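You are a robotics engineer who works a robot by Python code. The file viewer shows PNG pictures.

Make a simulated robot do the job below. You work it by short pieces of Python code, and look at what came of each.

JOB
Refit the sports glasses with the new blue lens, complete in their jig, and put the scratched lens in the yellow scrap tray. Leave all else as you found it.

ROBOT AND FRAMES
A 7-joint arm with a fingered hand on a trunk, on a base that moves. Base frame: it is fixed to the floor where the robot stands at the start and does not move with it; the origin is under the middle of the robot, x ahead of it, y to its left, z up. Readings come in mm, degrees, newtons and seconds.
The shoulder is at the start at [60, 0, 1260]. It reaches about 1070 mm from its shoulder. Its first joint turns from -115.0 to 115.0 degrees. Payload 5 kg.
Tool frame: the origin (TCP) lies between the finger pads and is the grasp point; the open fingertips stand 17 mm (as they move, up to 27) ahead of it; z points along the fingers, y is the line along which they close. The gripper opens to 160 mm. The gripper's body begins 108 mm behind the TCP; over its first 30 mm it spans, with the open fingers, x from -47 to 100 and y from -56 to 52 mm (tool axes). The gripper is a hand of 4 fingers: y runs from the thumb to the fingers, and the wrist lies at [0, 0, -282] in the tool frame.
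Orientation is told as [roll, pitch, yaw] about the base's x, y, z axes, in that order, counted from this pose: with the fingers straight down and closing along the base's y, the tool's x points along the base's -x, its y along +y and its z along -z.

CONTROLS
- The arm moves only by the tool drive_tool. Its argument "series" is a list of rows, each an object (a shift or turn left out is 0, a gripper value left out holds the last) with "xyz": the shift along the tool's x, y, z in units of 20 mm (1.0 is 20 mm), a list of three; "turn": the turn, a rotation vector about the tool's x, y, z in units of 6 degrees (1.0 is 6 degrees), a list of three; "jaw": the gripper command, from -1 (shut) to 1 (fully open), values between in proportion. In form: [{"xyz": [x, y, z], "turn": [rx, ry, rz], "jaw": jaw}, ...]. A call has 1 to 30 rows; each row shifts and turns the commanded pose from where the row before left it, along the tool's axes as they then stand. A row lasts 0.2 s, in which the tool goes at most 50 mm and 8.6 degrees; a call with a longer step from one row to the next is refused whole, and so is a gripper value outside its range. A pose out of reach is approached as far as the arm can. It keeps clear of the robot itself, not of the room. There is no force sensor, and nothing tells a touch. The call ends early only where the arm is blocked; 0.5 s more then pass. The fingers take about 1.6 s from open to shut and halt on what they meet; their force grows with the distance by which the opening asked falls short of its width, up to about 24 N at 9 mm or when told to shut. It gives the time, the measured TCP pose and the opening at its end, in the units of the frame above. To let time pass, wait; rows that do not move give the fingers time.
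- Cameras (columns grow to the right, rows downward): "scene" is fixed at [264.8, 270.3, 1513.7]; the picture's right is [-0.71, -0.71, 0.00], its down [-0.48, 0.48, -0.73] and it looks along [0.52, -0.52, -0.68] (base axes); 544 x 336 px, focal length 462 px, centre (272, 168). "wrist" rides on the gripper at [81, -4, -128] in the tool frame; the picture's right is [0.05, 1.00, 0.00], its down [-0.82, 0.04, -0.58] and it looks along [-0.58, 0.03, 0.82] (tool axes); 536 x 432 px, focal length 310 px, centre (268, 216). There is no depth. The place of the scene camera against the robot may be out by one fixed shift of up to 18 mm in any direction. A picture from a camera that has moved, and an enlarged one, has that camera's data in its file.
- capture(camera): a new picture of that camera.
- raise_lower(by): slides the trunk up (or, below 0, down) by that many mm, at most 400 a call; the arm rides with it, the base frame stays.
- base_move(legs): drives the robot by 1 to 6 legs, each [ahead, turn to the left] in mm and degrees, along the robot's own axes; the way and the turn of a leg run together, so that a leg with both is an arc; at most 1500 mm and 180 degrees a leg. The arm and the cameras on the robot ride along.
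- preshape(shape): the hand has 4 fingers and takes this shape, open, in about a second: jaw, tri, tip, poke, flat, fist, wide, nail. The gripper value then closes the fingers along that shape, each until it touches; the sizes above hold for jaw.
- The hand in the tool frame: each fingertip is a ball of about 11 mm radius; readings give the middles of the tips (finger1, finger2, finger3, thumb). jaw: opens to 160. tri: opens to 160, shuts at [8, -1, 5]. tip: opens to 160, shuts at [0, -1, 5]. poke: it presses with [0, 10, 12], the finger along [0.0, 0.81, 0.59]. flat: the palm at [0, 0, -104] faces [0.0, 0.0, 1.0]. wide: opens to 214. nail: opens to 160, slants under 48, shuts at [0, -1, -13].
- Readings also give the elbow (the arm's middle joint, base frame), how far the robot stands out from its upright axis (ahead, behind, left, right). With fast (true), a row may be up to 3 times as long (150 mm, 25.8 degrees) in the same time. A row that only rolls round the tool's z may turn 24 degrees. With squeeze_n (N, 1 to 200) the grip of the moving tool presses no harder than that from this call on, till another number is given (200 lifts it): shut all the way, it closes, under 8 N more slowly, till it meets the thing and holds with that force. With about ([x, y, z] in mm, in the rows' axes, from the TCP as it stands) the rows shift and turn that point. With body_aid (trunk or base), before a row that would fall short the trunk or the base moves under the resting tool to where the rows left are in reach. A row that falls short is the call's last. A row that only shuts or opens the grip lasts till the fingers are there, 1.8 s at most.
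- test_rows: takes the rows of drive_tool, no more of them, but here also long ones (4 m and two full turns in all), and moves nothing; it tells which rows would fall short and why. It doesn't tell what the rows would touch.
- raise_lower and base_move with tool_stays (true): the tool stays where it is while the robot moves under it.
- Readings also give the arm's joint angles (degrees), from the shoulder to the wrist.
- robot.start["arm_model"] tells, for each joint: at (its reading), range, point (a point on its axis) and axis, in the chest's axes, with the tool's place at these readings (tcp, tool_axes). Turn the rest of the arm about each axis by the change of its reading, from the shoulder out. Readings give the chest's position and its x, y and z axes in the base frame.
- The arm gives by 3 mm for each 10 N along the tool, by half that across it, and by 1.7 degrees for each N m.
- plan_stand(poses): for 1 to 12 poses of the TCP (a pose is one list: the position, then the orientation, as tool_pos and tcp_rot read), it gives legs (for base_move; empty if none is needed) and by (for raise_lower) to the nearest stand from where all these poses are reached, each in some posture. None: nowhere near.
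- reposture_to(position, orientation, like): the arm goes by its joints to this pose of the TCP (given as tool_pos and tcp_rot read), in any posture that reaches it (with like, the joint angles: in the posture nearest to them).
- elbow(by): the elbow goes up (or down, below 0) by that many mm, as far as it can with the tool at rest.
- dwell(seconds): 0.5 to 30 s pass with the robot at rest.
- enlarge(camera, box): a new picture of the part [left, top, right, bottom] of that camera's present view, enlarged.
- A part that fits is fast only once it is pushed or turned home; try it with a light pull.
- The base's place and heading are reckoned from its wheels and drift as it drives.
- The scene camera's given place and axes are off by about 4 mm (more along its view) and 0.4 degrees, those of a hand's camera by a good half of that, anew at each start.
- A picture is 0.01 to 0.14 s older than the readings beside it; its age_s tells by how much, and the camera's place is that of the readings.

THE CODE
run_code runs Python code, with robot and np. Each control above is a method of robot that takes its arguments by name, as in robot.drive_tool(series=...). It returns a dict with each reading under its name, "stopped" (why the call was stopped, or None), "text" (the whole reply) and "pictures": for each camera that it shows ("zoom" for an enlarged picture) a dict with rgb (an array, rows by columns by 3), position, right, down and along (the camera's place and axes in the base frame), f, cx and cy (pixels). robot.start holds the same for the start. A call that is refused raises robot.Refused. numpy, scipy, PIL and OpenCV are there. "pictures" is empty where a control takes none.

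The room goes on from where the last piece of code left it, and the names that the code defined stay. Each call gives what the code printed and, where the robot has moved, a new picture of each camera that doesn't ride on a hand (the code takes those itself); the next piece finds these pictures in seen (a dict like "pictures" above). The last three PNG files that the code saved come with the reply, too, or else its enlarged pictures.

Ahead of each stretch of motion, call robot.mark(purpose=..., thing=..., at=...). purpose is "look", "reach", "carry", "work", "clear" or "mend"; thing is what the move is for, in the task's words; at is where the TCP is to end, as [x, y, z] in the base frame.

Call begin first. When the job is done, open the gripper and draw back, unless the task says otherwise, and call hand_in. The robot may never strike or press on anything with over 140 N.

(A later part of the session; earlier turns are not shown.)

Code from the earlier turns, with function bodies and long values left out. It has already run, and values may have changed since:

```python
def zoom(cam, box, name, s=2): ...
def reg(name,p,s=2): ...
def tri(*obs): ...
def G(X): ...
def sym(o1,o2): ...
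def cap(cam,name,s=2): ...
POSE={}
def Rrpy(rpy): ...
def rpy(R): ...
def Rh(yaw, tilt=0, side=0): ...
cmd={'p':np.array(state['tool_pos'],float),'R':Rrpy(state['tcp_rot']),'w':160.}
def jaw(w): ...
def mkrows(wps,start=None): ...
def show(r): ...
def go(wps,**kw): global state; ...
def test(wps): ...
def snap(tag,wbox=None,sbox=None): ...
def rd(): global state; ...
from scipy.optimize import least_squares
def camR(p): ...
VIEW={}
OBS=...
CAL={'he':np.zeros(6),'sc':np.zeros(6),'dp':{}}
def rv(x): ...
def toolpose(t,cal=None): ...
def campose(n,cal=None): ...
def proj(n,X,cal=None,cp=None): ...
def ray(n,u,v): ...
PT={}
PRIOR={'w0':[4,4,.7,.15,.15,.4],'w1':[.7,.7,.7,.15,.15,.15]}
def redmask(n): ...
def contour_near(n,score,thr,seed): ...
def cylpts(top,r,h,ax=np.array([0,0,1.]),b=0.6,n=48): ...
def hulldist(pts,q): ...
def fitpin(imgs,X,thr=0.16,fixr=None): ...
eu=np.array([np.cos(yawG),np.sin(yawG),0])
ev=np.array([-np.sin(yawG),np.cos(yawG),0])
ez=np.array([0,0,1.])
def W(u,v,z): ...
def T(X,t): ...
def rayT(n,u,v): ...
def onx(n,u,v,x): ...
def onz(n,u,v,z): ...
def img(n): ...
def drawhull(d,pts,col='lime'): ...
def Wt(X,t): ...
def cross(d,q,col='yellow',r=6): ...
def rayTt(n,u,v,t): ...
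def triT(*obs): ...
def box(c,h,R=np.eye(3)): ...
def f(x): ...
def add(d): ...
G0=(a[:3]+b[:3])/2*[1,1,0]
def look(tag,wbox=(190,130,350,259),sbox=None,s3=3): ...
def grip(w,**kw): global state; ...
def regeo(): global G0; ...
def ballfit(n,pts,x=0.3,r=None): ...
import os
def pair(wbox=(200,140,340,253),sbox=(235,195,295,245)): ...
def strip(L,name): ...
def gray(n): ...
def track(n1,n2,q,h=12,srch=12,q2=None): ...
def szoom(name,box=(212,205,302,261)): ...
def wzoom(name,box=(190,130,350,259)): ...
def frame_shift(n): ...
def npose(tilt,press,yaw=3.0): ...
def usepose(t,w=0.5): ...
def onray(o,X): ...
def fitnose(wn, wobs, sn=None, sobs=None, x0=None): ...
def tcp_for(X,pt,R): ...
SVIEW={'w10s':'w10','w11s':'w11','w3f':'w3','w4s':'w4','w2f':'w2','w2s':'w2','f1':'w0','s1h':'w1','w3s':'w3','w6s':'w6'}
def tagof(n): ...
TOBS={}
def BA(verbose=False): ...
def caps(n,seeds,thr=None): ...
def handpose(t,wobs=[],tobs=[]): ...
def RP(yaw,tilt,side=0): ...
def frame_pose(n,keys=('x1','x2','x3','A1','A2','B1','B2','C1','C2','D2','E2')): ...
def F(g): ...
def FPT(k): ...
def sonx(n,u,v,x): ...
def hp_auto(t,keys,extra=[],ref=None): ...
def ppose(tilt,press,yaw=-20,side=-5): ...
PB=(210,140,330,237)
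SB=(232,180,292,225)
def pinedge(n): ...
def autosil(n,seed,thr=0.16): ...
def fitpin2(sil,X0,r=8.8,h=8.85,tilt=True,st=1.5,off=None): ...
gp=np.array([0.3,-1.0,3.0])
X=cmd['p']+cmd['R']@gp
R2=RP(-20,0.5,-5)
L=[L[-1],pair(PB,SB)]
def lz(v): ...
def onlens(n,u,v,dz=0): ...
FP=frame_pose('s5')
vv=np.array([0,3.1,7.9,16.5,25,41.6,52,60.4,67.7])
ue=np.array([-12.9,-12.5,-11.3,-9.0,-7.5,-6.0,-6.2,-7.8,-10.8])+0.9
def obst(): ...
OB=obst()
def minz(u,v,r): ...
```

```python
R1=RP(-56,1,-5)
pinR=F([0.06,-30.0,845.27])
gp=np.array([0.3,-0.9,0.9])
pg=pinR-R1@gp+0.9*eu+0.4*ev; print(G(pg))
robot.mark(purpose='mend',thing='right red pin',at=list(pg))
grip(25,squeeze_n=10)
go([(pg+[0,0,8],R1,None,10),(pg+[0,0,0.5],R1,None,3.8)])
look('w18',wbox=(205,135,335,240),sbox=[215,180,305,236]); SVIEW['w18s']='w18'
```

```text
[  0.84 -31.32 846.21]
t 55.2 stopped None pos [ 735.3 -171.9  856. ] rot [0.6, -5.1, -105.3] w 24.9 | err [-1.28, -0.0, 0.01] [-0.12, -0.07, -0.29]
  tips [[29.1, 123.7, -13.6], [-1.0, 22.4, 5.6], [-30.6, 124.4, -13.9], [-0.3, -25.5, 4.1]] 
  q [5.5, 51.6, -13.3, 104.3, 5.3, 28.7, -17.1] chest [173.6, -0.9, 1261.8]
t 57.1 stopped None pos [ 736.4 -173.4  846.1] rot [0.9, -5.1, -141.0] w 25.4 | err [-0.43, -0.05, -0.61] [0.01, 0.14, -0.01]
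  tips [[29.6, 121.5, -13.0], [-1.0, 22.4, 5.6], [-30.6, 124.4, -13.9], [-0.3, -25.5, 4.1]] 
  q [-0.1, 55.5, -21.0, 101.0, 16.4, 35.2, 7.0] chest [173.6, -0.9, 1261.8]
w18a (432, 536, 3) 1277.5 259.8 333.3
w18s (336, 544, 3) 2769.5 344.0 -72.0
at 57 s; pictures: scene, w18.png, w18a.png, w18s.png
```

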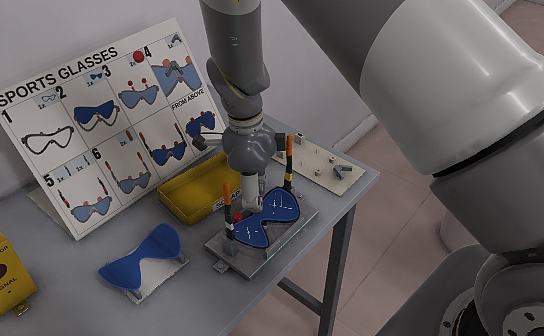

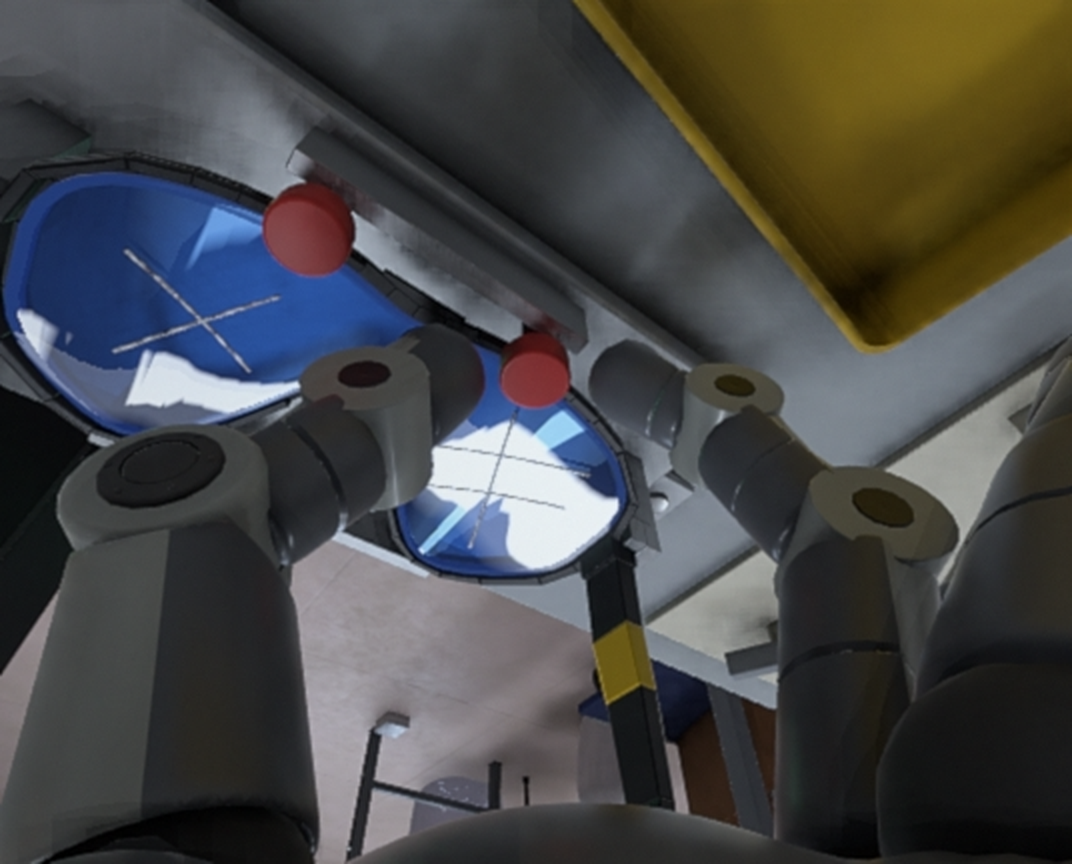

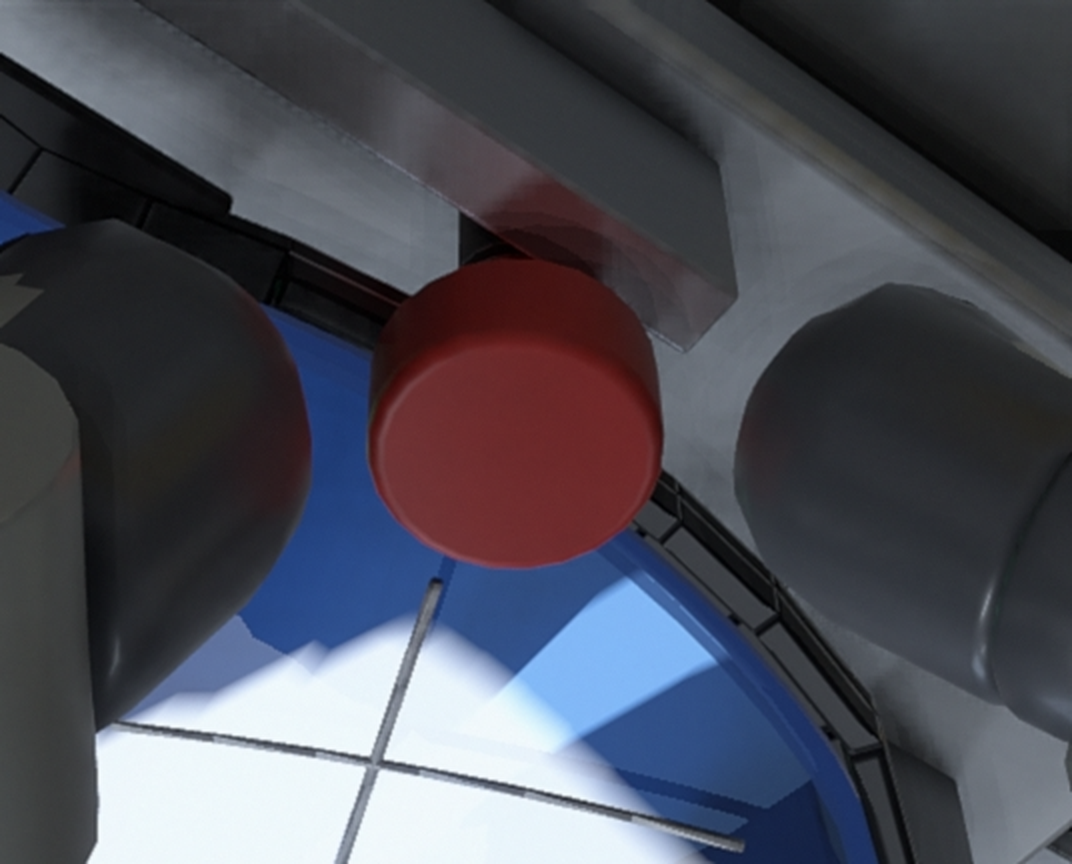

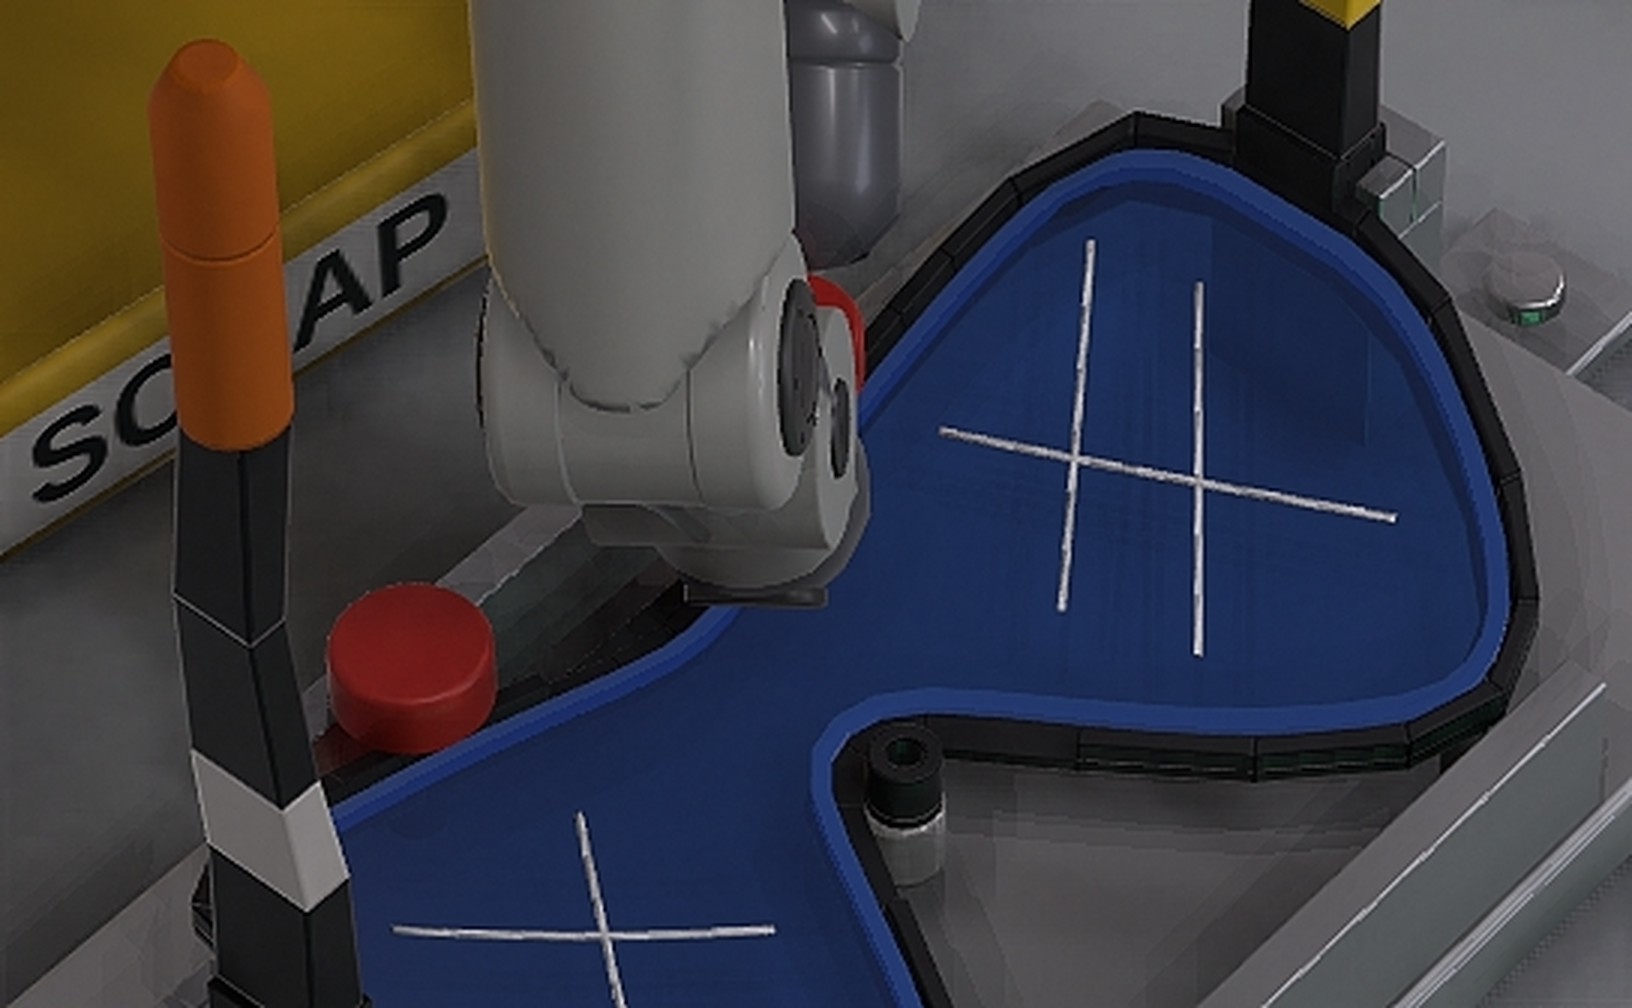

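```python
FP=frame_pose('w18s')
FRAMEPTS={'x1','x2','x3','A1','A2','B1','B2','C1','C2','D1','D2','E1','E2','boss'}
TAGFP={'w15':np.array([-0.93,-0.36,0.01]),'w16':np.array([-0.93,-0.36,0.01]),'w18':FP.copy(),'w10':np.array([-0.93,-0.36,0.01])}
def fx(n,X,keys):
    fp=TAGFP.get(tagof(n))
    if fp is None: return X
    m=np.array([k in FRAMEPTS for k in keys]); Y=X.copy()
    Y[m]=G0+((X[m]-G0)@rv([0,0,fp[2]]).T)+fp[0]*eu+fp[1]*ev
    return Y
def BA(verbose=False):
    names=list(OBS); tn=list(TOBS)
    tags=sorted({VIEW[o[0]] for v in OBS.values() for o in v if o[0] in VIEW}|{tagof(o[0]) for v in TOBS.values() for o in v})
    X0=[PT[k] if k in PT else tri(*OBS[k])[0] for k in names]+[PT[k] if k in PT else triT(*[o+(tagof(o[0]),) for o in TOBS[k]])[0] for k in tn]
    x0=np.concatenate([CAL['he'],CAL['sc']]+[CAL['dp'].get(t,np.zeros(6)) for t in tags]+X0)
    imgs=sorted({o[0] for v in list(OBS.values())+list(TOBS.values()) for o in v})
    idx={n:np.array([(i,o[1],o[2]) for i,k in enumerate(names) for o in OBS[k] if o[0]==n]) for n in imgs}
    tidx={n:np.array([(len(names)+i,o[1],o[2]) for i,k in enumerate(tn) for o in TOBS[k] if o[0]==n]) for n in imgs}
    def unpack(x):
        cal={'he':x[:6],'sc':x[6:12],'dp':{t:x[12+6*i:18+6*i] for i,t in enumerate(tags)}}
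        return cal,x[12+6*len(tags):].reshape(-1,3)
    def f(x):
        cal,X=unpack(x); res=[]
        for n in imgs:
            cp=campose(n,cal); a=idx[n]
            if len(a):
                ii=a[:,0].astype(int); res.append(((proj(n,fx(n,X[ii],[names[i] for i in ii]),cp=cp)-a[:,1:])/1.5).ravel())
            a=tidx[n]
            if len(a):
                p,R=toolpose(tagof(n),cal); res.append(((proj(n,p+X[a[:,0].astype(int)]@R.T,cp=cp)-a[:,1:])/1.5).ravel())
        res.append(cal['he']/np.array([2,2,2,.3,.3,.3])); res.append(cal['sc']/np.array([10,10,10,.4,.4,.4]))
        for t in tags: res.append(cal['dp'][t]/np.array(PRIOR.get(t,[.6,.6,.6,.15,.15,.15])))
        return np.concatenate(res)
    s=least_squares(f,x0,loss='soft_l1',f_scale=2.0,max_nfev=12)
    cal,X=unpack(s.x); CAL.update({'he':cal['he'],'sc':cal['sc']}); CAL['dp'].update(cal['dp'])
    for k,x in zip(names+tn,X): PT[k]=x
    print('he',cal['he'],'sc',cal['sc'],'rms',np.sqrt(np.mean(s.fun**2)))
    for t in tags: print(t,cal['dp'][t])
    for k in names:
        e=[(o[0],round(float(np.linalg.norm(proj(o[0],fx(o[0],PT[k][None],[k])[0])-o[1:])),1)) for o in OBS[k]]
        if verbose or max(x[1] for x in e)>3.5: print(k,PT[k],e)
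    for k in tn: print(k,PT[k])
usepose('w18')
for k,o in [('B1',('w15a',31,417)),('C2',('w15a',381,461)),('B2',('w15a',472,794)),('A2',('w15a',318,855)),('x3',('w15',321,81)),('D2',('w15',398,110)),('E2',('w15',318,149)),('sockL',('w15',589,591)),('sockR',('w15',615,653)),
 ('x2',('w18a',374,763)),('C2',('w18a',436,581)),('B2',('w18a',744,847)),('x3',('w18',201,320)),('E1',('w18',126,250)),('E2',('w18',250,372)),('D1',('w18',112,352)),('D2',('w18',280,298)),('x1',('w18',488,494)),('A2',('w18',565,508)),('C1',('w18',471,548)),
 ('boss',('w18s',904,749))]: OBS[k].append(o)
BA(); regeo()
print('hand',G(toolpose('w18')[0]),'cmd',G(POSE['w18']['c0']))
print('pin in tool',T(FPT('redR'),'w18'), proj('w18a',FPT('redR')))
th,_=ballfit('w18a',[(311,460),(303,390),(275,325),(230,278),(170,243),(115,219),(295,530)],r=12.7); f2,_=ballfit('w18a',[(735,465),(745,400),(775,348),(815,315),(850,297),(890,283),(750,535)],r=10.3)
print(th,f2,G(Wt([0.3,th[0],th[1]],'w18')),G(Wt([0.3,f2[0],f2[1]],'w18')))
```

```text
frame [-0.5  -0.89  0.13] 11 0.18380827472376637
he [-1.49  0.75 -0.4  -0.2  -0.02  0.11] sc [ 0.28 -9.   -3.46  0.43  0.17 -0.34] rms 0.5261753635607689
w0 [ 2.35  0.84 -0.51  0.01  0.08  0.19]
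w1 [-0.19 -0.06  0.1  -0.04  0.08  0.05]
w10 [ 0.28  0.18 -0.12 -0.08  0.05 -0.02]
w11 [ 0.18 -0.06 -0.44 -0.06 -0.11 -0.01]
w15 [-0.63  0.54 -0.16 -0.12  0.   -0.02]
w18 [-0.88  0.    0.21  0.05 -0.    0.02]
w2 [-0.08 -0.82  0.38 -0.03  0.07  0.02]
w3 [ 0.7   0.71  0.52  0.05 -0.2  -0.03]
w4 [ 0.61  0.58 -0.25  0.05  0.05 -0.05]
w6 [-0.42 -0.62  0.35 -0.03  0.04 -0.04]
T:f2cap [ 11.08  34.42 -15.76]
T:thcap [ 13.62 -29.95 -22.26]
T:f2open [ 10.99  86.1  -22.66]
T:f1open [ 41.52  86.69 -23.01]
T:Ltto [ 21.95 -23.51  -4.34]
[ 736.11 -172.42  845.21    8.82    8.76] 1.4935468416408293
[ 730.81 -112.61  845.24    8.82    8.9 ] 1.8817242073973877
[ 733.46 -142.52    0.  ] [  0.04 -30.02 845.21] [ -0.04  30.02 845.24]
{'Rw root out': array([-36.88,  -7.49, 845.11]), 'Lw root out': array([-36.9 ,   7.46, 845.19]), 'blk front': array([-47.62,  -0.23, 842.93]), 'blk back': array([-31.12,   0.1 , 843.45]), 'blk front bottom': array([-47.89,  -0.09, 834.31])}
lens surf [830.7361319004116, -0.004758874484150336, -0.0017772890080806063, 0.0038133932997115243]
hand [ -0.43 -30.94 846.61] cmd [  0.67 -31.01 846.71]
pin in tool [ 0.17 -0.02  1.39] [518.62 450.51]
[-25.19   0.14  10.5 ] [23.44  2.31 10.5 ] [-14.31  -9.93 846.04] [ 12.82 -50.33 844.66]
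at 57 s; pictures: none, as the robot has not moved
```

```python
robot.mark(purpose='work',thing='right red pin',at=list(cmd['p']+3*ez))
p0=cmd['p'].copy()+0.5*cmd['R'][:,1]*[1,1,0]
go([(p0-1.8*ez,None,None,2)])
r=robot.drive_tool(series=[{'jaw':-1},{},{},{}],squeeze_n=10); cmd['w']=0; state=r; show(r)
L=[pair(PB,SB)]; wzoom('p0',PB)
go([(p0+2.5*ez,None,None,1.5)]); L.append(pair(PB,SB)); wzoom('p1',PB); szoom('s1',(215,185,305,241))
print(frame_pose('s1'))
for n in ('p0','p1'): print(n,pinedge(n),track('p0',n,(640,280),h=16,srch=25),track('p0',n,(400,740),h=14,srch=25))
strip(L,'pull.png')
```

```text
t 57.5 stopped None pos [ 736.8 -173.9  845.6] rot [0.9, -5.1, -140.9] w 25.6 | err [-0.35, -0.16, 0.69] [0.01, 0.14, 0.09]
  tips [[29.6, 121.5, -13.0], [-1.0, 22.4, 5.6], [-30.6, 124.4, -13.9], [-0.3, -25.5, 4.1]] 
  q [0.0, 55.6, -20.9, 100.7, 16.3, 35.4, 6.8] chest [173.4, -0.8, 1261.9]
t 59.2 stopped None pos [ 736.1 -174.2  845.6] rot [0.8, -5.1, -141.0] w 14.3 | err [-1.05, -0.46, 0.69] [0.09, 0.2, -0.02]
  tips [[30.4, 108.1, -1.7], [0.8, 15.9, 6.1], [-30.1, 107.3, -1.3], [-0.8, -18.8, 2.8]] 
  q [0.1, 55.7, -20.9, 100.7, 16.4, 35.3, 6.8] chest [173.5, -0.8, 1261.8]
t 60.1 stopped None pos [ 736.2 -174.7  848.3] rot [1.1, -5.1, -140.9] w 14.5 | err [-0.95, -0.96, -0.91] [-0.14, 0.01, 0.11]
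  tips [[30.1, 102.1, 2.4], [0.8, 15.9, 6.1], [-30.3, 95.0, 4.2], [0.1, -19.9, 4.0]] 
  q [0.0, 55.3, -21.0, 101.0, 16.2, 35.4, 6.8] chest [173.6, -0.9, 1261.8]
frame [-0.2  -1.05  0.15] 11 0.26631074878032024
[-0.2  -1.05  0.15]
p0 (np.int64(86), np.int64(285)) (array([0., 0.]), 1.0) (array([0., 0.]), 1.0)
p1 (np.int64(86), np.int64(285)) (array([-25. , -23.5]), 0.47) (array([ -1.  , -16.75]), 1.0)
at 60 s; pictures: scene, pull.png
```

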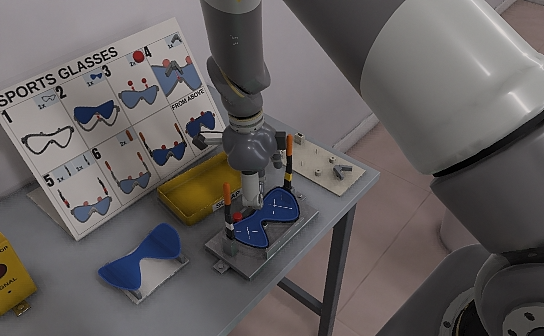

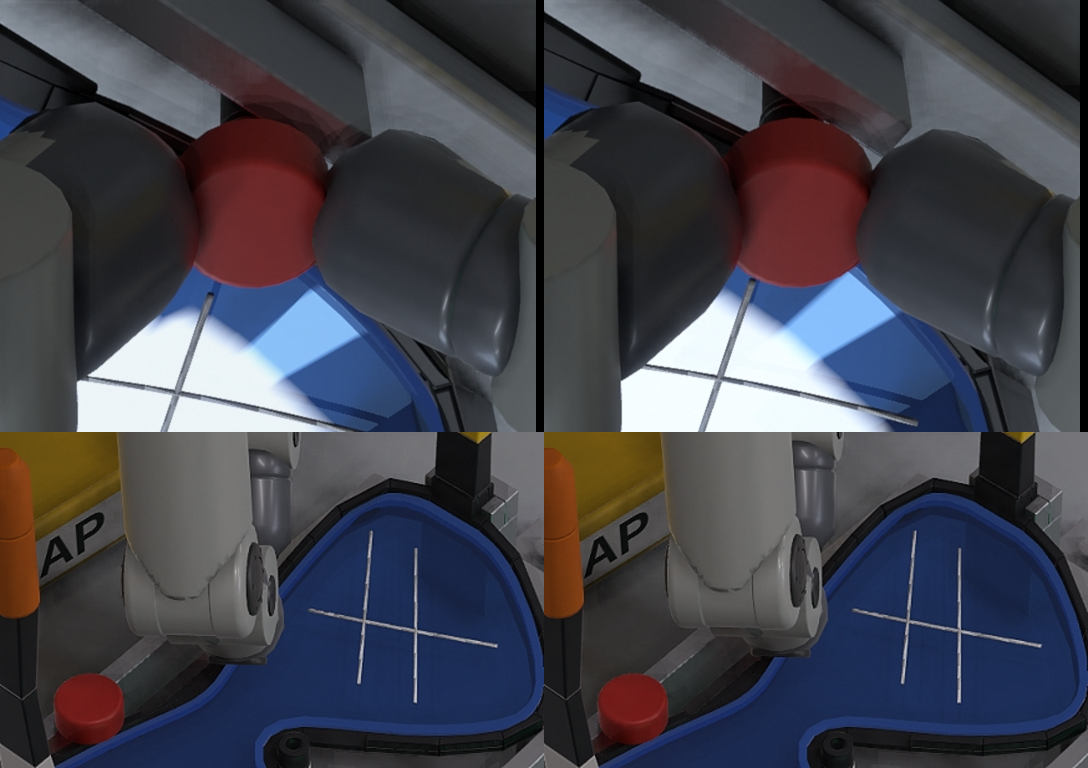

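```python
robot.mark(purpose='carry',thing='right red pin',at=list(p0+45*ez))
go([(p0+10*ez,None,None,2.5)]); L=[pair(PB,SB)]; wzoom('p2',PB); print(pinedge('p2'))
if abs(pinedge('p2')[1]-285)<5:
    go([(p0+45*ez,None,None,12)])
    look('w19',wbox=(205,105,335,225),sbox=[215,165,305,221]); SVIEW['w19s']='w19'; os.remove('w19.png')
else: strip(L,'pull.png')
```

```text
t 60.9 stopped None pos [ 736.7 -174.   856.8] rot [0.9, -5.1, -141.0] w 14.5 | err [-0.45, -0.26, 0.09] [0.01, 0.14, -0.01]
  tips [[30.1, 102.1, 2.4], [0.8, 15.9, 6.1], [-30.3, 95.0, 4.2], [0.1, -19.9, 4.0]] 
  q [-0.4, 54.4, -21.4, 101.3, 15.8, 36.1, 6.8] chest [173.6, -0.9, 1261.8]
(np.int64(72), np.int64(284))
t 62.0 stopped None pos [ 735.9 -173.3  892.2] rot [1.1, -5.1, -140.9] w 14.4 | err [-1.25, 0.44, 0.49] [-0.14, 0.01, 0.11]
  tips [[30.1, 102.1, 2.4], [0.8, 15.9, 6.1], [-30.3, 95.0, 4.2], [0.1, -19.9, 4.0]] 
  q [-2.2, 50.4, -23.8, 102.9, 14.4, 39.5, 5.9] chest [173.9, -0.9, 1261.4]
w19a (432, 536, 3) 1117.8 260.8 399.6
w19s (336, 544, 3) 2769.5 344.0 18.0
at 62 s; pictures: scene, w19a.png, w19s.png
```

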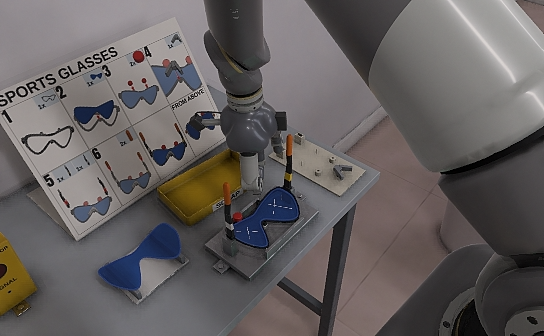

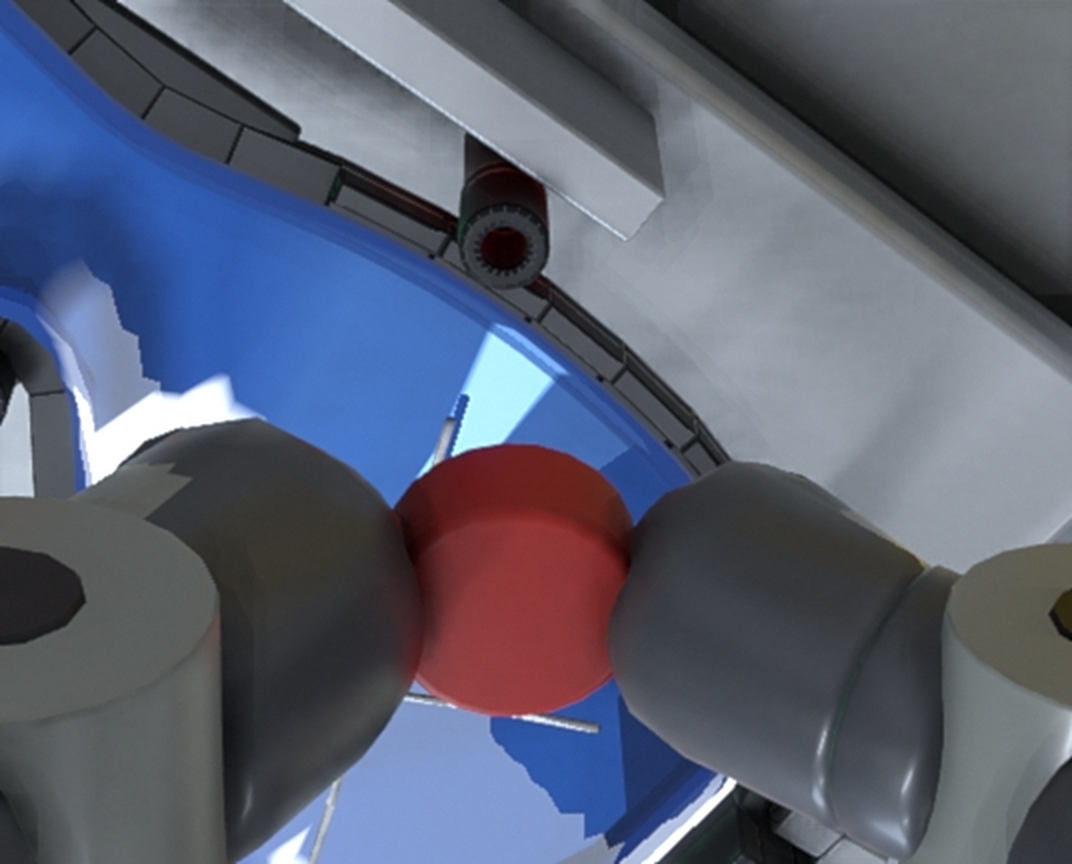

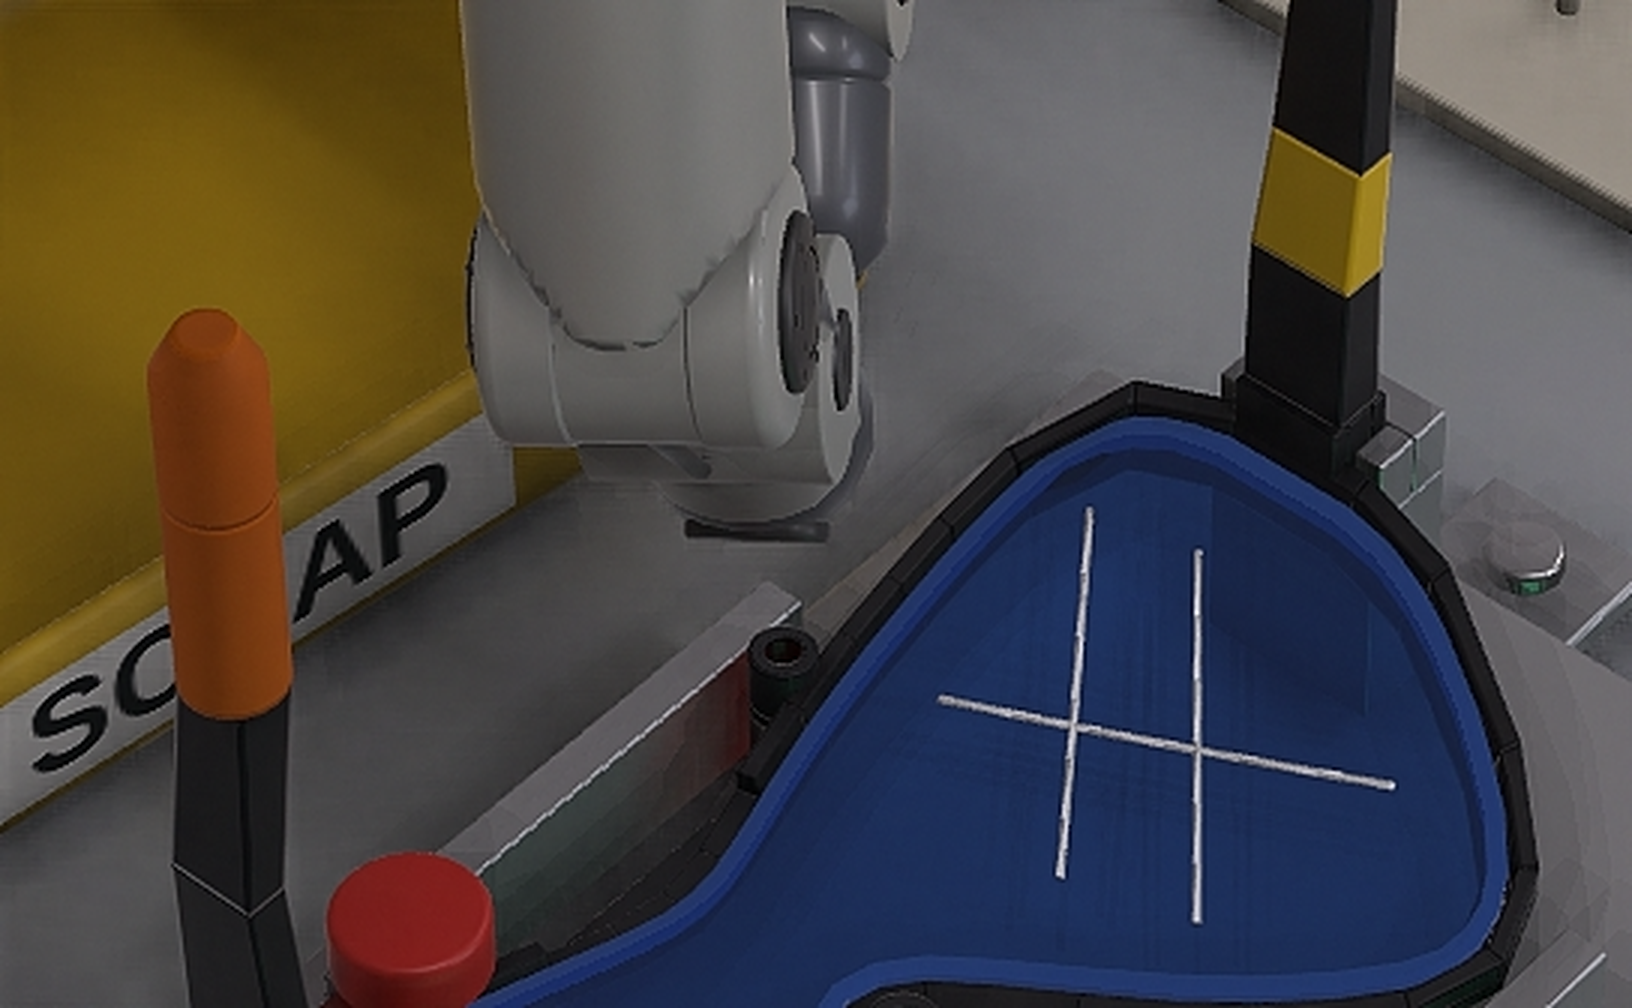

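```python
usepose('w19')
def pinsil(n,seed):
    """red outline points that are not against a finger (keeps the upper and lower arcs)"""
    c=contour_near(n,redmask(n),0.2,seed)
    x0,x1=c[:,0].min(),c[:,0].max(); y0,y1=c[:,1].min(),c[:,1].max(); hh=y1-y0
    m=(c[:,1]<y0+0.2*hh)|(c[:,1]>y1-0.1*hh)
    return c[m][::5]
def pin_in_hand(n,seed,zt,szt=0.3,Rup=None,st=2):
    t=VIEW[n]; q=pinsil(n,seed); p,R=toolpose(t); up=R.T@ez if Rup is None else Rup
    def f(x):
        ax=rv([x[3],x[4],0])@up
        return np.r_[hulldist(proj(n,p+cylpts(x[:3],8.82,8.85,ax)@R.T),q)/1.5,(x[2]-zt)/szt,x[3:5]/st]
    s=least_squares(f,[0,0,zt,0,0],loss='soft_l1'); C=np.linalg.pinv(s.jac.T@s.jac)
    print('pin top in tool',s.x[:3],'tilt',s.x[3:],'rms',np.sqrt(np.mean(s.fun**2))*1.5,'sd',np.sqrt(np.diag(C)))
    return s.x[:3],rv([s.x[3],s.x[4],0])@up
pin_t,pin_ax=pin_in_hand('w19a',(515,600),0.8)
pin_in_hand('w19a',(515,600),0.8,szt=5,st=10)
print('boss R',G(tri(('w19a',504,247),('w19s',783,651))[0]))
```

```text
pin top in tool [-1.03 -0.42  2.17] tilt [-0.12  0.1 ] rms 1.189421389682744 sd [0.16 0.11 0.42 1.29 1.08]
pin top in tool [-1.25 -0.4   2.83] tilt [-0.14 -1.6 ] rms 0.8655324941694096 sd [0.15 0.17 0.42 1.92 1.35]
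boss R [  0.08 -30.6  836.83]
at 62 s; pictures: none, as the robot has not moved
```

```python
def pin_fit(n,seed,x0,r,h,free=(1,1,1,0,0),Rup=None,szt=0.3,st=2):
    t=VIEW[n]; q=pinsil(n,seed); p,R=toolpose(t); up=R.T@ez if Rup is None else Rup
    def f(x):
        ax=rv([x[3],x[4],0])@up
        return np.r_[hulldist(proj(n,p+cylpts(x[:3],x[5],x[6],ax)@R.T),q)/1.5,(x[2]-x0[2])/szt,x[3:5]/st,(x[5:]-[r[0],h[0]])/[r[1],h[1]]]
    s=least_squares(f,np.r_[x0,0,0,r[0],h[0]],loss='soft_l1' if szt>0.05 else 'linear')
    print(n,s.x,'rms',np.sqrt(np.mean(s.fun**2))*1.5); return s.x
x=pin_fit('w18a',(515,450),[0,0,1.39],(8.8,1),(8.85,1),szt=0.01,st=0.01)
x=pin_fit('w19a',(515,600),[0,0,0.8],(8.8,1),(8.85,1),szt=0.01,st=0.01)
x=pin_fit('w15a',(573,388),T(W(-0.8,-30.4,845.2),'w15'),(8.8,1),(8.85,1),szt=0.01,st=0.01)
x=pin_fit('w16a',(503,416),[0,0,2.85],(8.8,1),(8.85,1),szt=0.01,st=0.01)
```

```text
w18a [-2.26  0.21  1.39 -0.   -0.    6.82 17.18] rms 6.098102501705128
w19a [-0.28 -0.44  0.8  -0.   -0.    8.64  9.07] rms 0.864902776931386
w15a [ 2.01  3.72 41.99  0.   -0.    8.71  9.34] rms 1.4180282260283117
w16a [ 0.64 -0.99  2.85  0.   -0.    8.61  9.68] rms 1.7653574018849247
at 62 s; pictures: none, as the robot has not moved
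```

```python
OBS['wallB']=[('w18a',737,298),('w19a',663,197),('w19s',768,583),('w16a',708,401),('w15a',746,396)]
OBS['wallB']=OBS['wallB'][:3]
OBS['wallF']=[('w18a',686,352),('w19a',627,240),('w19s',800,603)]
OBS['bossR']=[('w19a',504,247),('w19s',783,651)]
BA()
for k in ('wallB','wallF','bossR','boss','sockL','sockR'): print(k,G(PT[k]))
print('pin top at w18',T(PT['bossR']+[0,0,8.85],'w18'),proj('w18a',PT['bossR']+[0,0,8.85]))
print(proj('w18a',cylpts(PT['bossR']+[0,0,8.85],8.82,8.85)).max(0),proj('w18a',cylpts(PT['bossR']+[0,0,8.85],8.82,8.85)).min(0),'seen: x 368..663, y 258..568')
```

```text
he [-1.74  0.89  0.92 -0.19 -0.04  0.13] sc [ 0.74 -9.17 -4.77  0.42  0.19 -0.32] rms 0.5099748734400732
w0 [ 2.25  0.59 -0.45  0.02  0.09  0.19]
w1 [-0.24 -0.28  0.13 -0.06  0.08  0.03]
w10 [ 0.27  0.15 -0.11 -0.09  0.05 -0.02]
w11 [ 0.08 -0.11 -0.49 -0.06 -0.11 -0.01]
w15 [-0.39  0.57 -0.2  -0.11 -0.01 -0.01]
w18 [-0.5   0.07  0.14  0.05  0.01  0.04]
w19 [ 0.08 -0.17  0.02 -0.01 -0.01  0.  ]
w2 [-0.16 -0.89  0.33 -0.04  0.08  0.02]
w3 [ 0.68  0.66  0.49  0.05 -0.2  -0.03]
w4 [ 0.58  0.53 -0.27  0.05  0.05 -0.05]
w6 [-0.44 -0.66  0.33 -0.03  0.04 -0.04]
T:f2cap [ 10.76  34.55 -14.32]
T:thcap [ 13.36 -29.84 -20.87]
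T:f2open [ 10.7   86.24 -21.28]
T:f1open [ 41.23  86.85 -21.64]
T:Ltto [ 21.7  -23.41  -2.97]
wallB [ 10.73 -40.33 832.08]
wallF [  5.77 -40.23 832.29]
bossR [  0.09 -30.87 835.74]
boss [-43.22   0.06 832.6 ]
sockL [ -29.19 -197.41  820.11]
sockR [ -29.27 -253.36  820.24]
pin top at w18 [0.3  0.   1.94] [517.66 451.94]
[664.21 561.54] [370.97 252.27] seen: x 368..663, y 258..568
at 62 s; pictures: none, as the robot has not moved
```

```python
import inspect
HE0=np.array([-1.4,0.75,-0.4,0,0,0]); HES=np.array([2,2,0.03,.3,.3,.3])
def BA(verbose=False):
    names=list(OBS); tn=list(TOBS)
    tags=sorted({VIEW[o[0]] for v in OBS.values() for o in v if o[0] in VIEW}|{tagof(o[0]) for v in TOBS.values() for o in v})
    X0=[PT[k] if k in PT else tri(*OBS[k])[0] for k in names]+[PT[k] if k in PT else triT(*[o+(tagof(o[0]),) for o in TOBS[k]])[0] for k in tn]
    x0=np.concatenate([CAL['he'],CAL['sc']]+[CAL['dp'].get(t,np.zeros(6)) for t in tags]+X0)
    imgs=sorted({o[0] for v in list(OBS.values())+list(TOBS.values()) for o in v})
    idx={n:np.array([(i,o[1],o[2]) for i,k in enumerate(names) for o in OBS[k] if o[0]==n]) for n in imgs}
    tidx={n:np.array([(len(names)+i,o[1],o[2]) for i,k in enumerate(tn) for o in TOBS[k] if o[0]==n]) for n in imgs}
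    def unpack(x):
        cal={'he':x[:6],'sc':x[6:12],'dp':{t:x[12+6*i:18+6*i] for i,t in enumerate(tags)}}
        return cal,x[12+6*len(tags):].reshape(-1,3)
    def f(x):
        cal,X=unpack(x); res=[]
        for n in imgs:
            cp=campose(n,cal); a=idx[n]
            if len(a):
                ii=a[:,0].astype(int); res.append(((proj(n,fx(n,X[ii],[names[i] for i in ii]),cp=cp)-a[:,1:])/1.5).ravel())
            a=tidx[n]
            if len(a):
                p,R=toolpose(tagof(n),cal); res.append(((proj(n,p+X[a[:,0].astype(int)]@R.T,cp=cp)-a[:,1:])/1.5).ravel())
        res=[np.concatenate(res)]; res[0]=np.sign(res[0])*2*np.sqrt(2*(np.sqrt(1+(res[0]/2)**2)-1))
        res.append((cal['he']-HE0)/HES); res.append(cal['sc']/np.array([10,10,10,.4,.4,.4]))
        for t in tags: res.append(cal['dp'][t]/np.array(PRIOR.get(t,[.6,.6,.6,.15,.15,.15])))
        return np.concatenate(res)
    s=least_squares(f,x0,method='lm')
    cal,X=unpack(s.x); CAL.update({'he':cal['he'],'sc':cal['sc']}); CAL['dp'].update(cal['dp'])
    for k,x in zip(names+tn,X): PT[k]=x
    print('he',cal['he'],'sc',cal['sc'],'rms',np.sqrt(np.mean(s.fun**2)))
    for k in names:
        e=[(o[0],round(float(np.linalg.norm(proj(o[0],fx(o[0],PT[k][None],[k])[0])-o[1:])),1)) for o in OBS[k]]
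        if verbose or max(x[1] for x in e)>3.5: print(k,PT[k],e)
BA(); regeo()
for k in ('wallB','wallF','bossR','boss','sockL','sockR','sockF'): print(k,G(PT[k]))
print('hand w18',G(toolpose('w18')[0]))
def pin_from_edges(n,ytop,ybot,xc,zt,up=None):
    t=VIEW[n]; p,R=toolpose(t); up=R.T@ez if up is None else up
    def f(x):
        q=proj(n,p+cylpts(np.r_[x,zt],8.85,8.85,up,b=0.8)@R.T)
        return [q[:,1].max()-ybot,(q[:,1].min()-ytop)*0.5,(q[:,0].max()+q[:,0].min())/2-xc]
    s=least_squares(f,[0,0]); print(n,s.x,zt,s.fun); return np.r_[s.x,zt]
z18=T(PT['bossR']*[1,1,0]+[0,0,PT['redR'][2]],'w18'); print(z18)
pin_from_edges('w18a',258,568,515.5,z18[2])
pin_t=pin_from_edges('w19a',444,715,514.5,z18[2]-0.6)
```

```text
he [-1.94  1.07 -0.4  -0.18 -0.04  0.13] sc [ 1.03 -9.38 -3.52  0.41  0.2  -0.32] rms 0.4975884140612781
[ 736.37 -172.83  845.19    8.82    8.75] 1.5001389723979723
[ 731.09 -113.02  845.24    8.82    8.9 ] 1.8685036790438443
[ 733.73 -142.92    0.  ] [  0.02 -30.02 845.19] [ -0.02  30.02 845.24]
{'Rw root out': array([-36.87,  -7.47, 845.11]), 'Lw root out': array([-36.89,   7.48, 845.21]), 'blk front': array([-47.61,  -0.2 , 842.95]), 'blk back': array([-31.12,   0.12, 843.46]), 'blk front bottom': array([-47.88,  -0.07, 834.31])}
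lens surf [830.7284179412956, -0.005283416466339315, -0.0016038888769103617, 0.0038167131923645668]
wallB [ 10.52 -40.04 833.43]
wallF [  5.56 -39.94 833.63]
bossR [ -0.12 -30.58 837.08]
boss [-43.41   0.34 833.95]
sockL [ -29.4  -197.07  821.46]
sockR [ -29.49 -253.01  821.59]
sockF [ -66.46 -224.99  821.55]
hand w18 [ -0.27 -30.48 846.55]
[0.19 0.14 1.35]
w18a [-0.86  0.09] 1.35399281325726 [-1.33  2.37 -0.  ]
w19a [-0.69 -0.16] 0.7539928132572601 [-0.91  1.62 -0.  ]
at 62 s; pictures: none, as the robot has not moved
```

```python
pin_t=np.array([0.1,-0.16,-0.4]); Rc=cmd['R']
tgt=PT['sockL']+[0,0,8.5+26]-Rc@pin_t+0.9*eu+0.3*ev; print(G(tgt))
robot.mark(purpose='carry',thing='right red pin to the parts holder',at=list(tgt))
go([(W(3,-32,960),None,None,35),(W(3,-48,1014),None,None,35),(W(-4,-85,1022),None,None,40),(W(-14,-130,1014),None,None,40),(W(-26,-188,945),None,None,40),(tgt+[0,0,25],None,None,35),(tgt,None,None,13)])
look('w20',wbox=(205,105,335,225),sbox=[285,125,375,181]); SVIEW['w20s']='w20'
```

```text
[ -28.52 -196.99  855.57]
t 65.2 stopped None pos [ 720.9 -342.8  854.7] rot [1.0, -5.1, -141.0] w 14.4 | err [-1.58, -1.15, -0.87] [-0.06, 0.08, -0.0]
  tips [[30.1, 102.1, 2.4], [0.8, 15.9, 6.1], [-30.3, 95.0, 4.2], [0.2, -19.5, 3.0]] 
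  q [16.1, 59.9, -23.3, 88.9, 13.9, 43.2, -9.3] chest [172.8, 0.6, 1259.0]
w20a (432, 536, 3) 1117.8 260.8 399.6
w20s (336, 544, 3) 2769.5 -76.0 258.0
at 65 s; pictures: scene, w20.png, w20a.png, w20s.png
```

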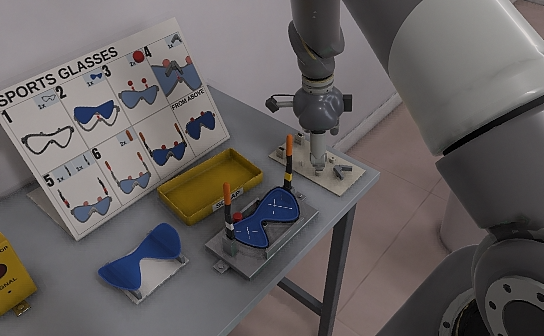

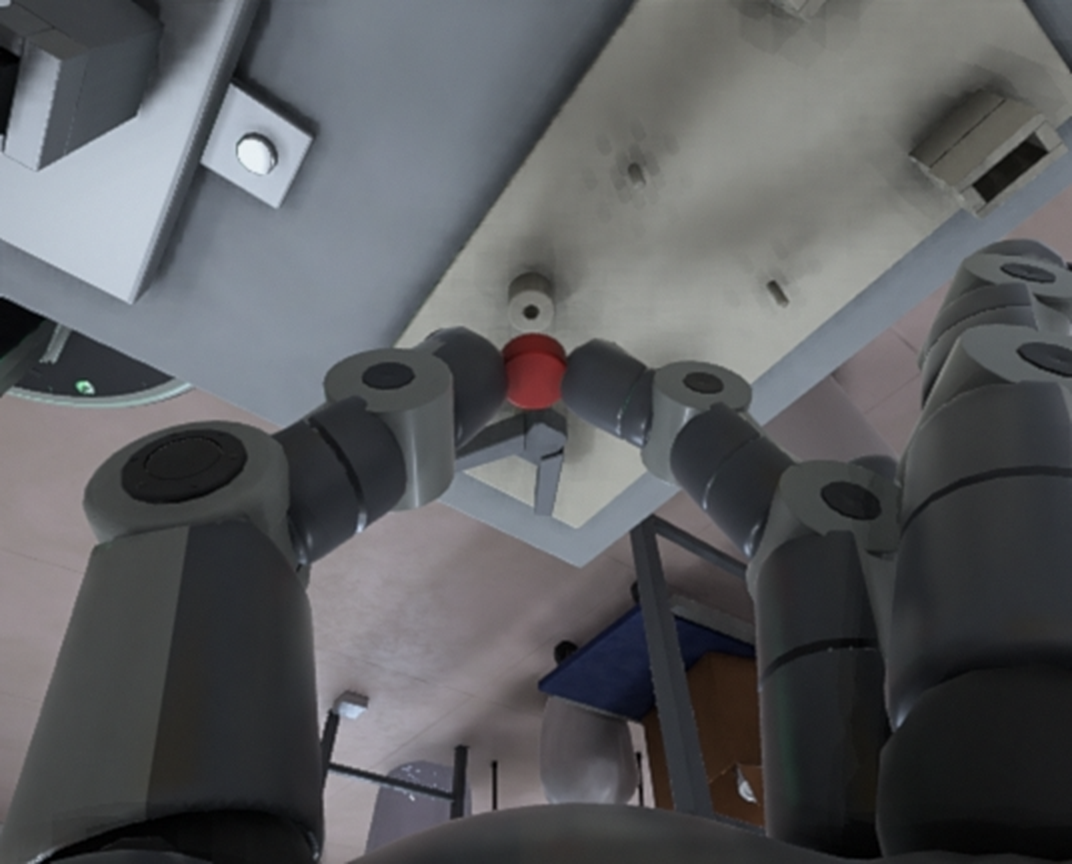

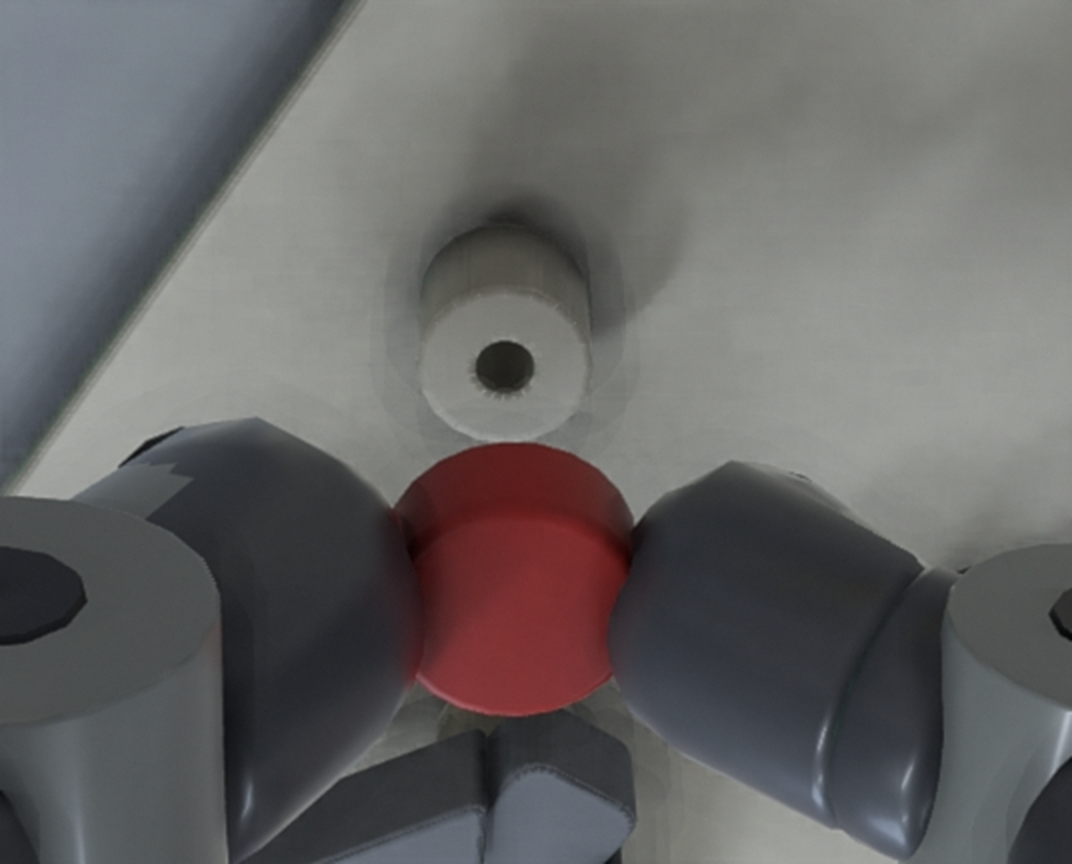

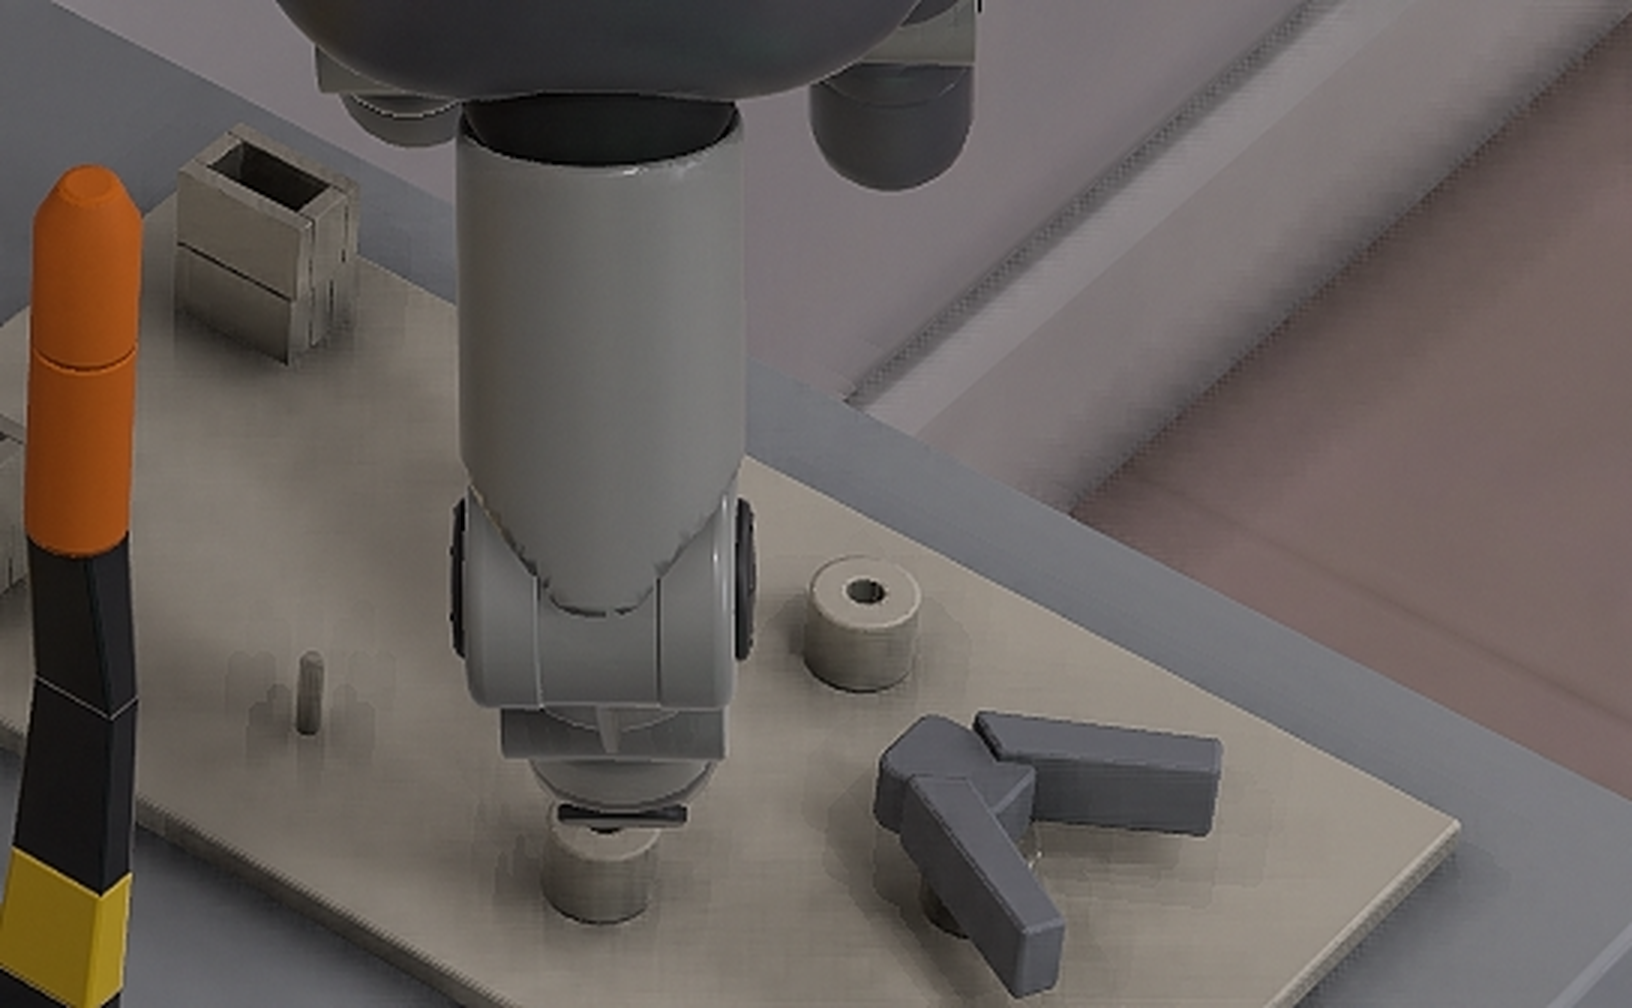

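```python
usepose('w20')
h=caps('w20a',[(504,367,29)]); print(h)
OBS['sockL'].append(('w20a',)+h[0]); OBS['hc1'].append(('w20',578,528))
OBS['jigc']=[('w20',134,302),('wb',147,153),('j1',1015,264),('w1b',186,108)]
TOBS['T:nailc']=[('w19s',757.5,531),('w20s',622,815)]
PT['T:nailc']=np.array([0.3,-24,12.])
TOBS['T:nailc']=TOBS['T:nailc']
BA()
print(PT['T:nailc'],'hand',G(toolpose('w20')[0]),'cmd',G(cmd['p']))
p,R=toolpose('w20'); top=Wt(pin_t,'w20'); print('pin top',G(top),'hole',G(PT['sockL']),'d in tool axes',R.T@((PT['sockL']-top)*[1,1,0]))
```

```text
[(504.6, 367.4)]
he [-1.94  1.15 -0.4  -0.17 -0.05  0.16] sc [ 1.41 -9.3  -3.54  0.41  0.21 -0.29] rms 0.49830195801631044
[ -0.18 -25.52   9.58] hand [ -29.18 -197.56  855.21] cmd [ -28.52 -196.99  855.57]
pin top [ -29.16 -197.35  855.6 ] hole [ -29.39 -197.05  821.4 ] d in tool axes [-0.02 -0.38 -0.01]
at 65 s; pictures: none, as the robot has not moved
```

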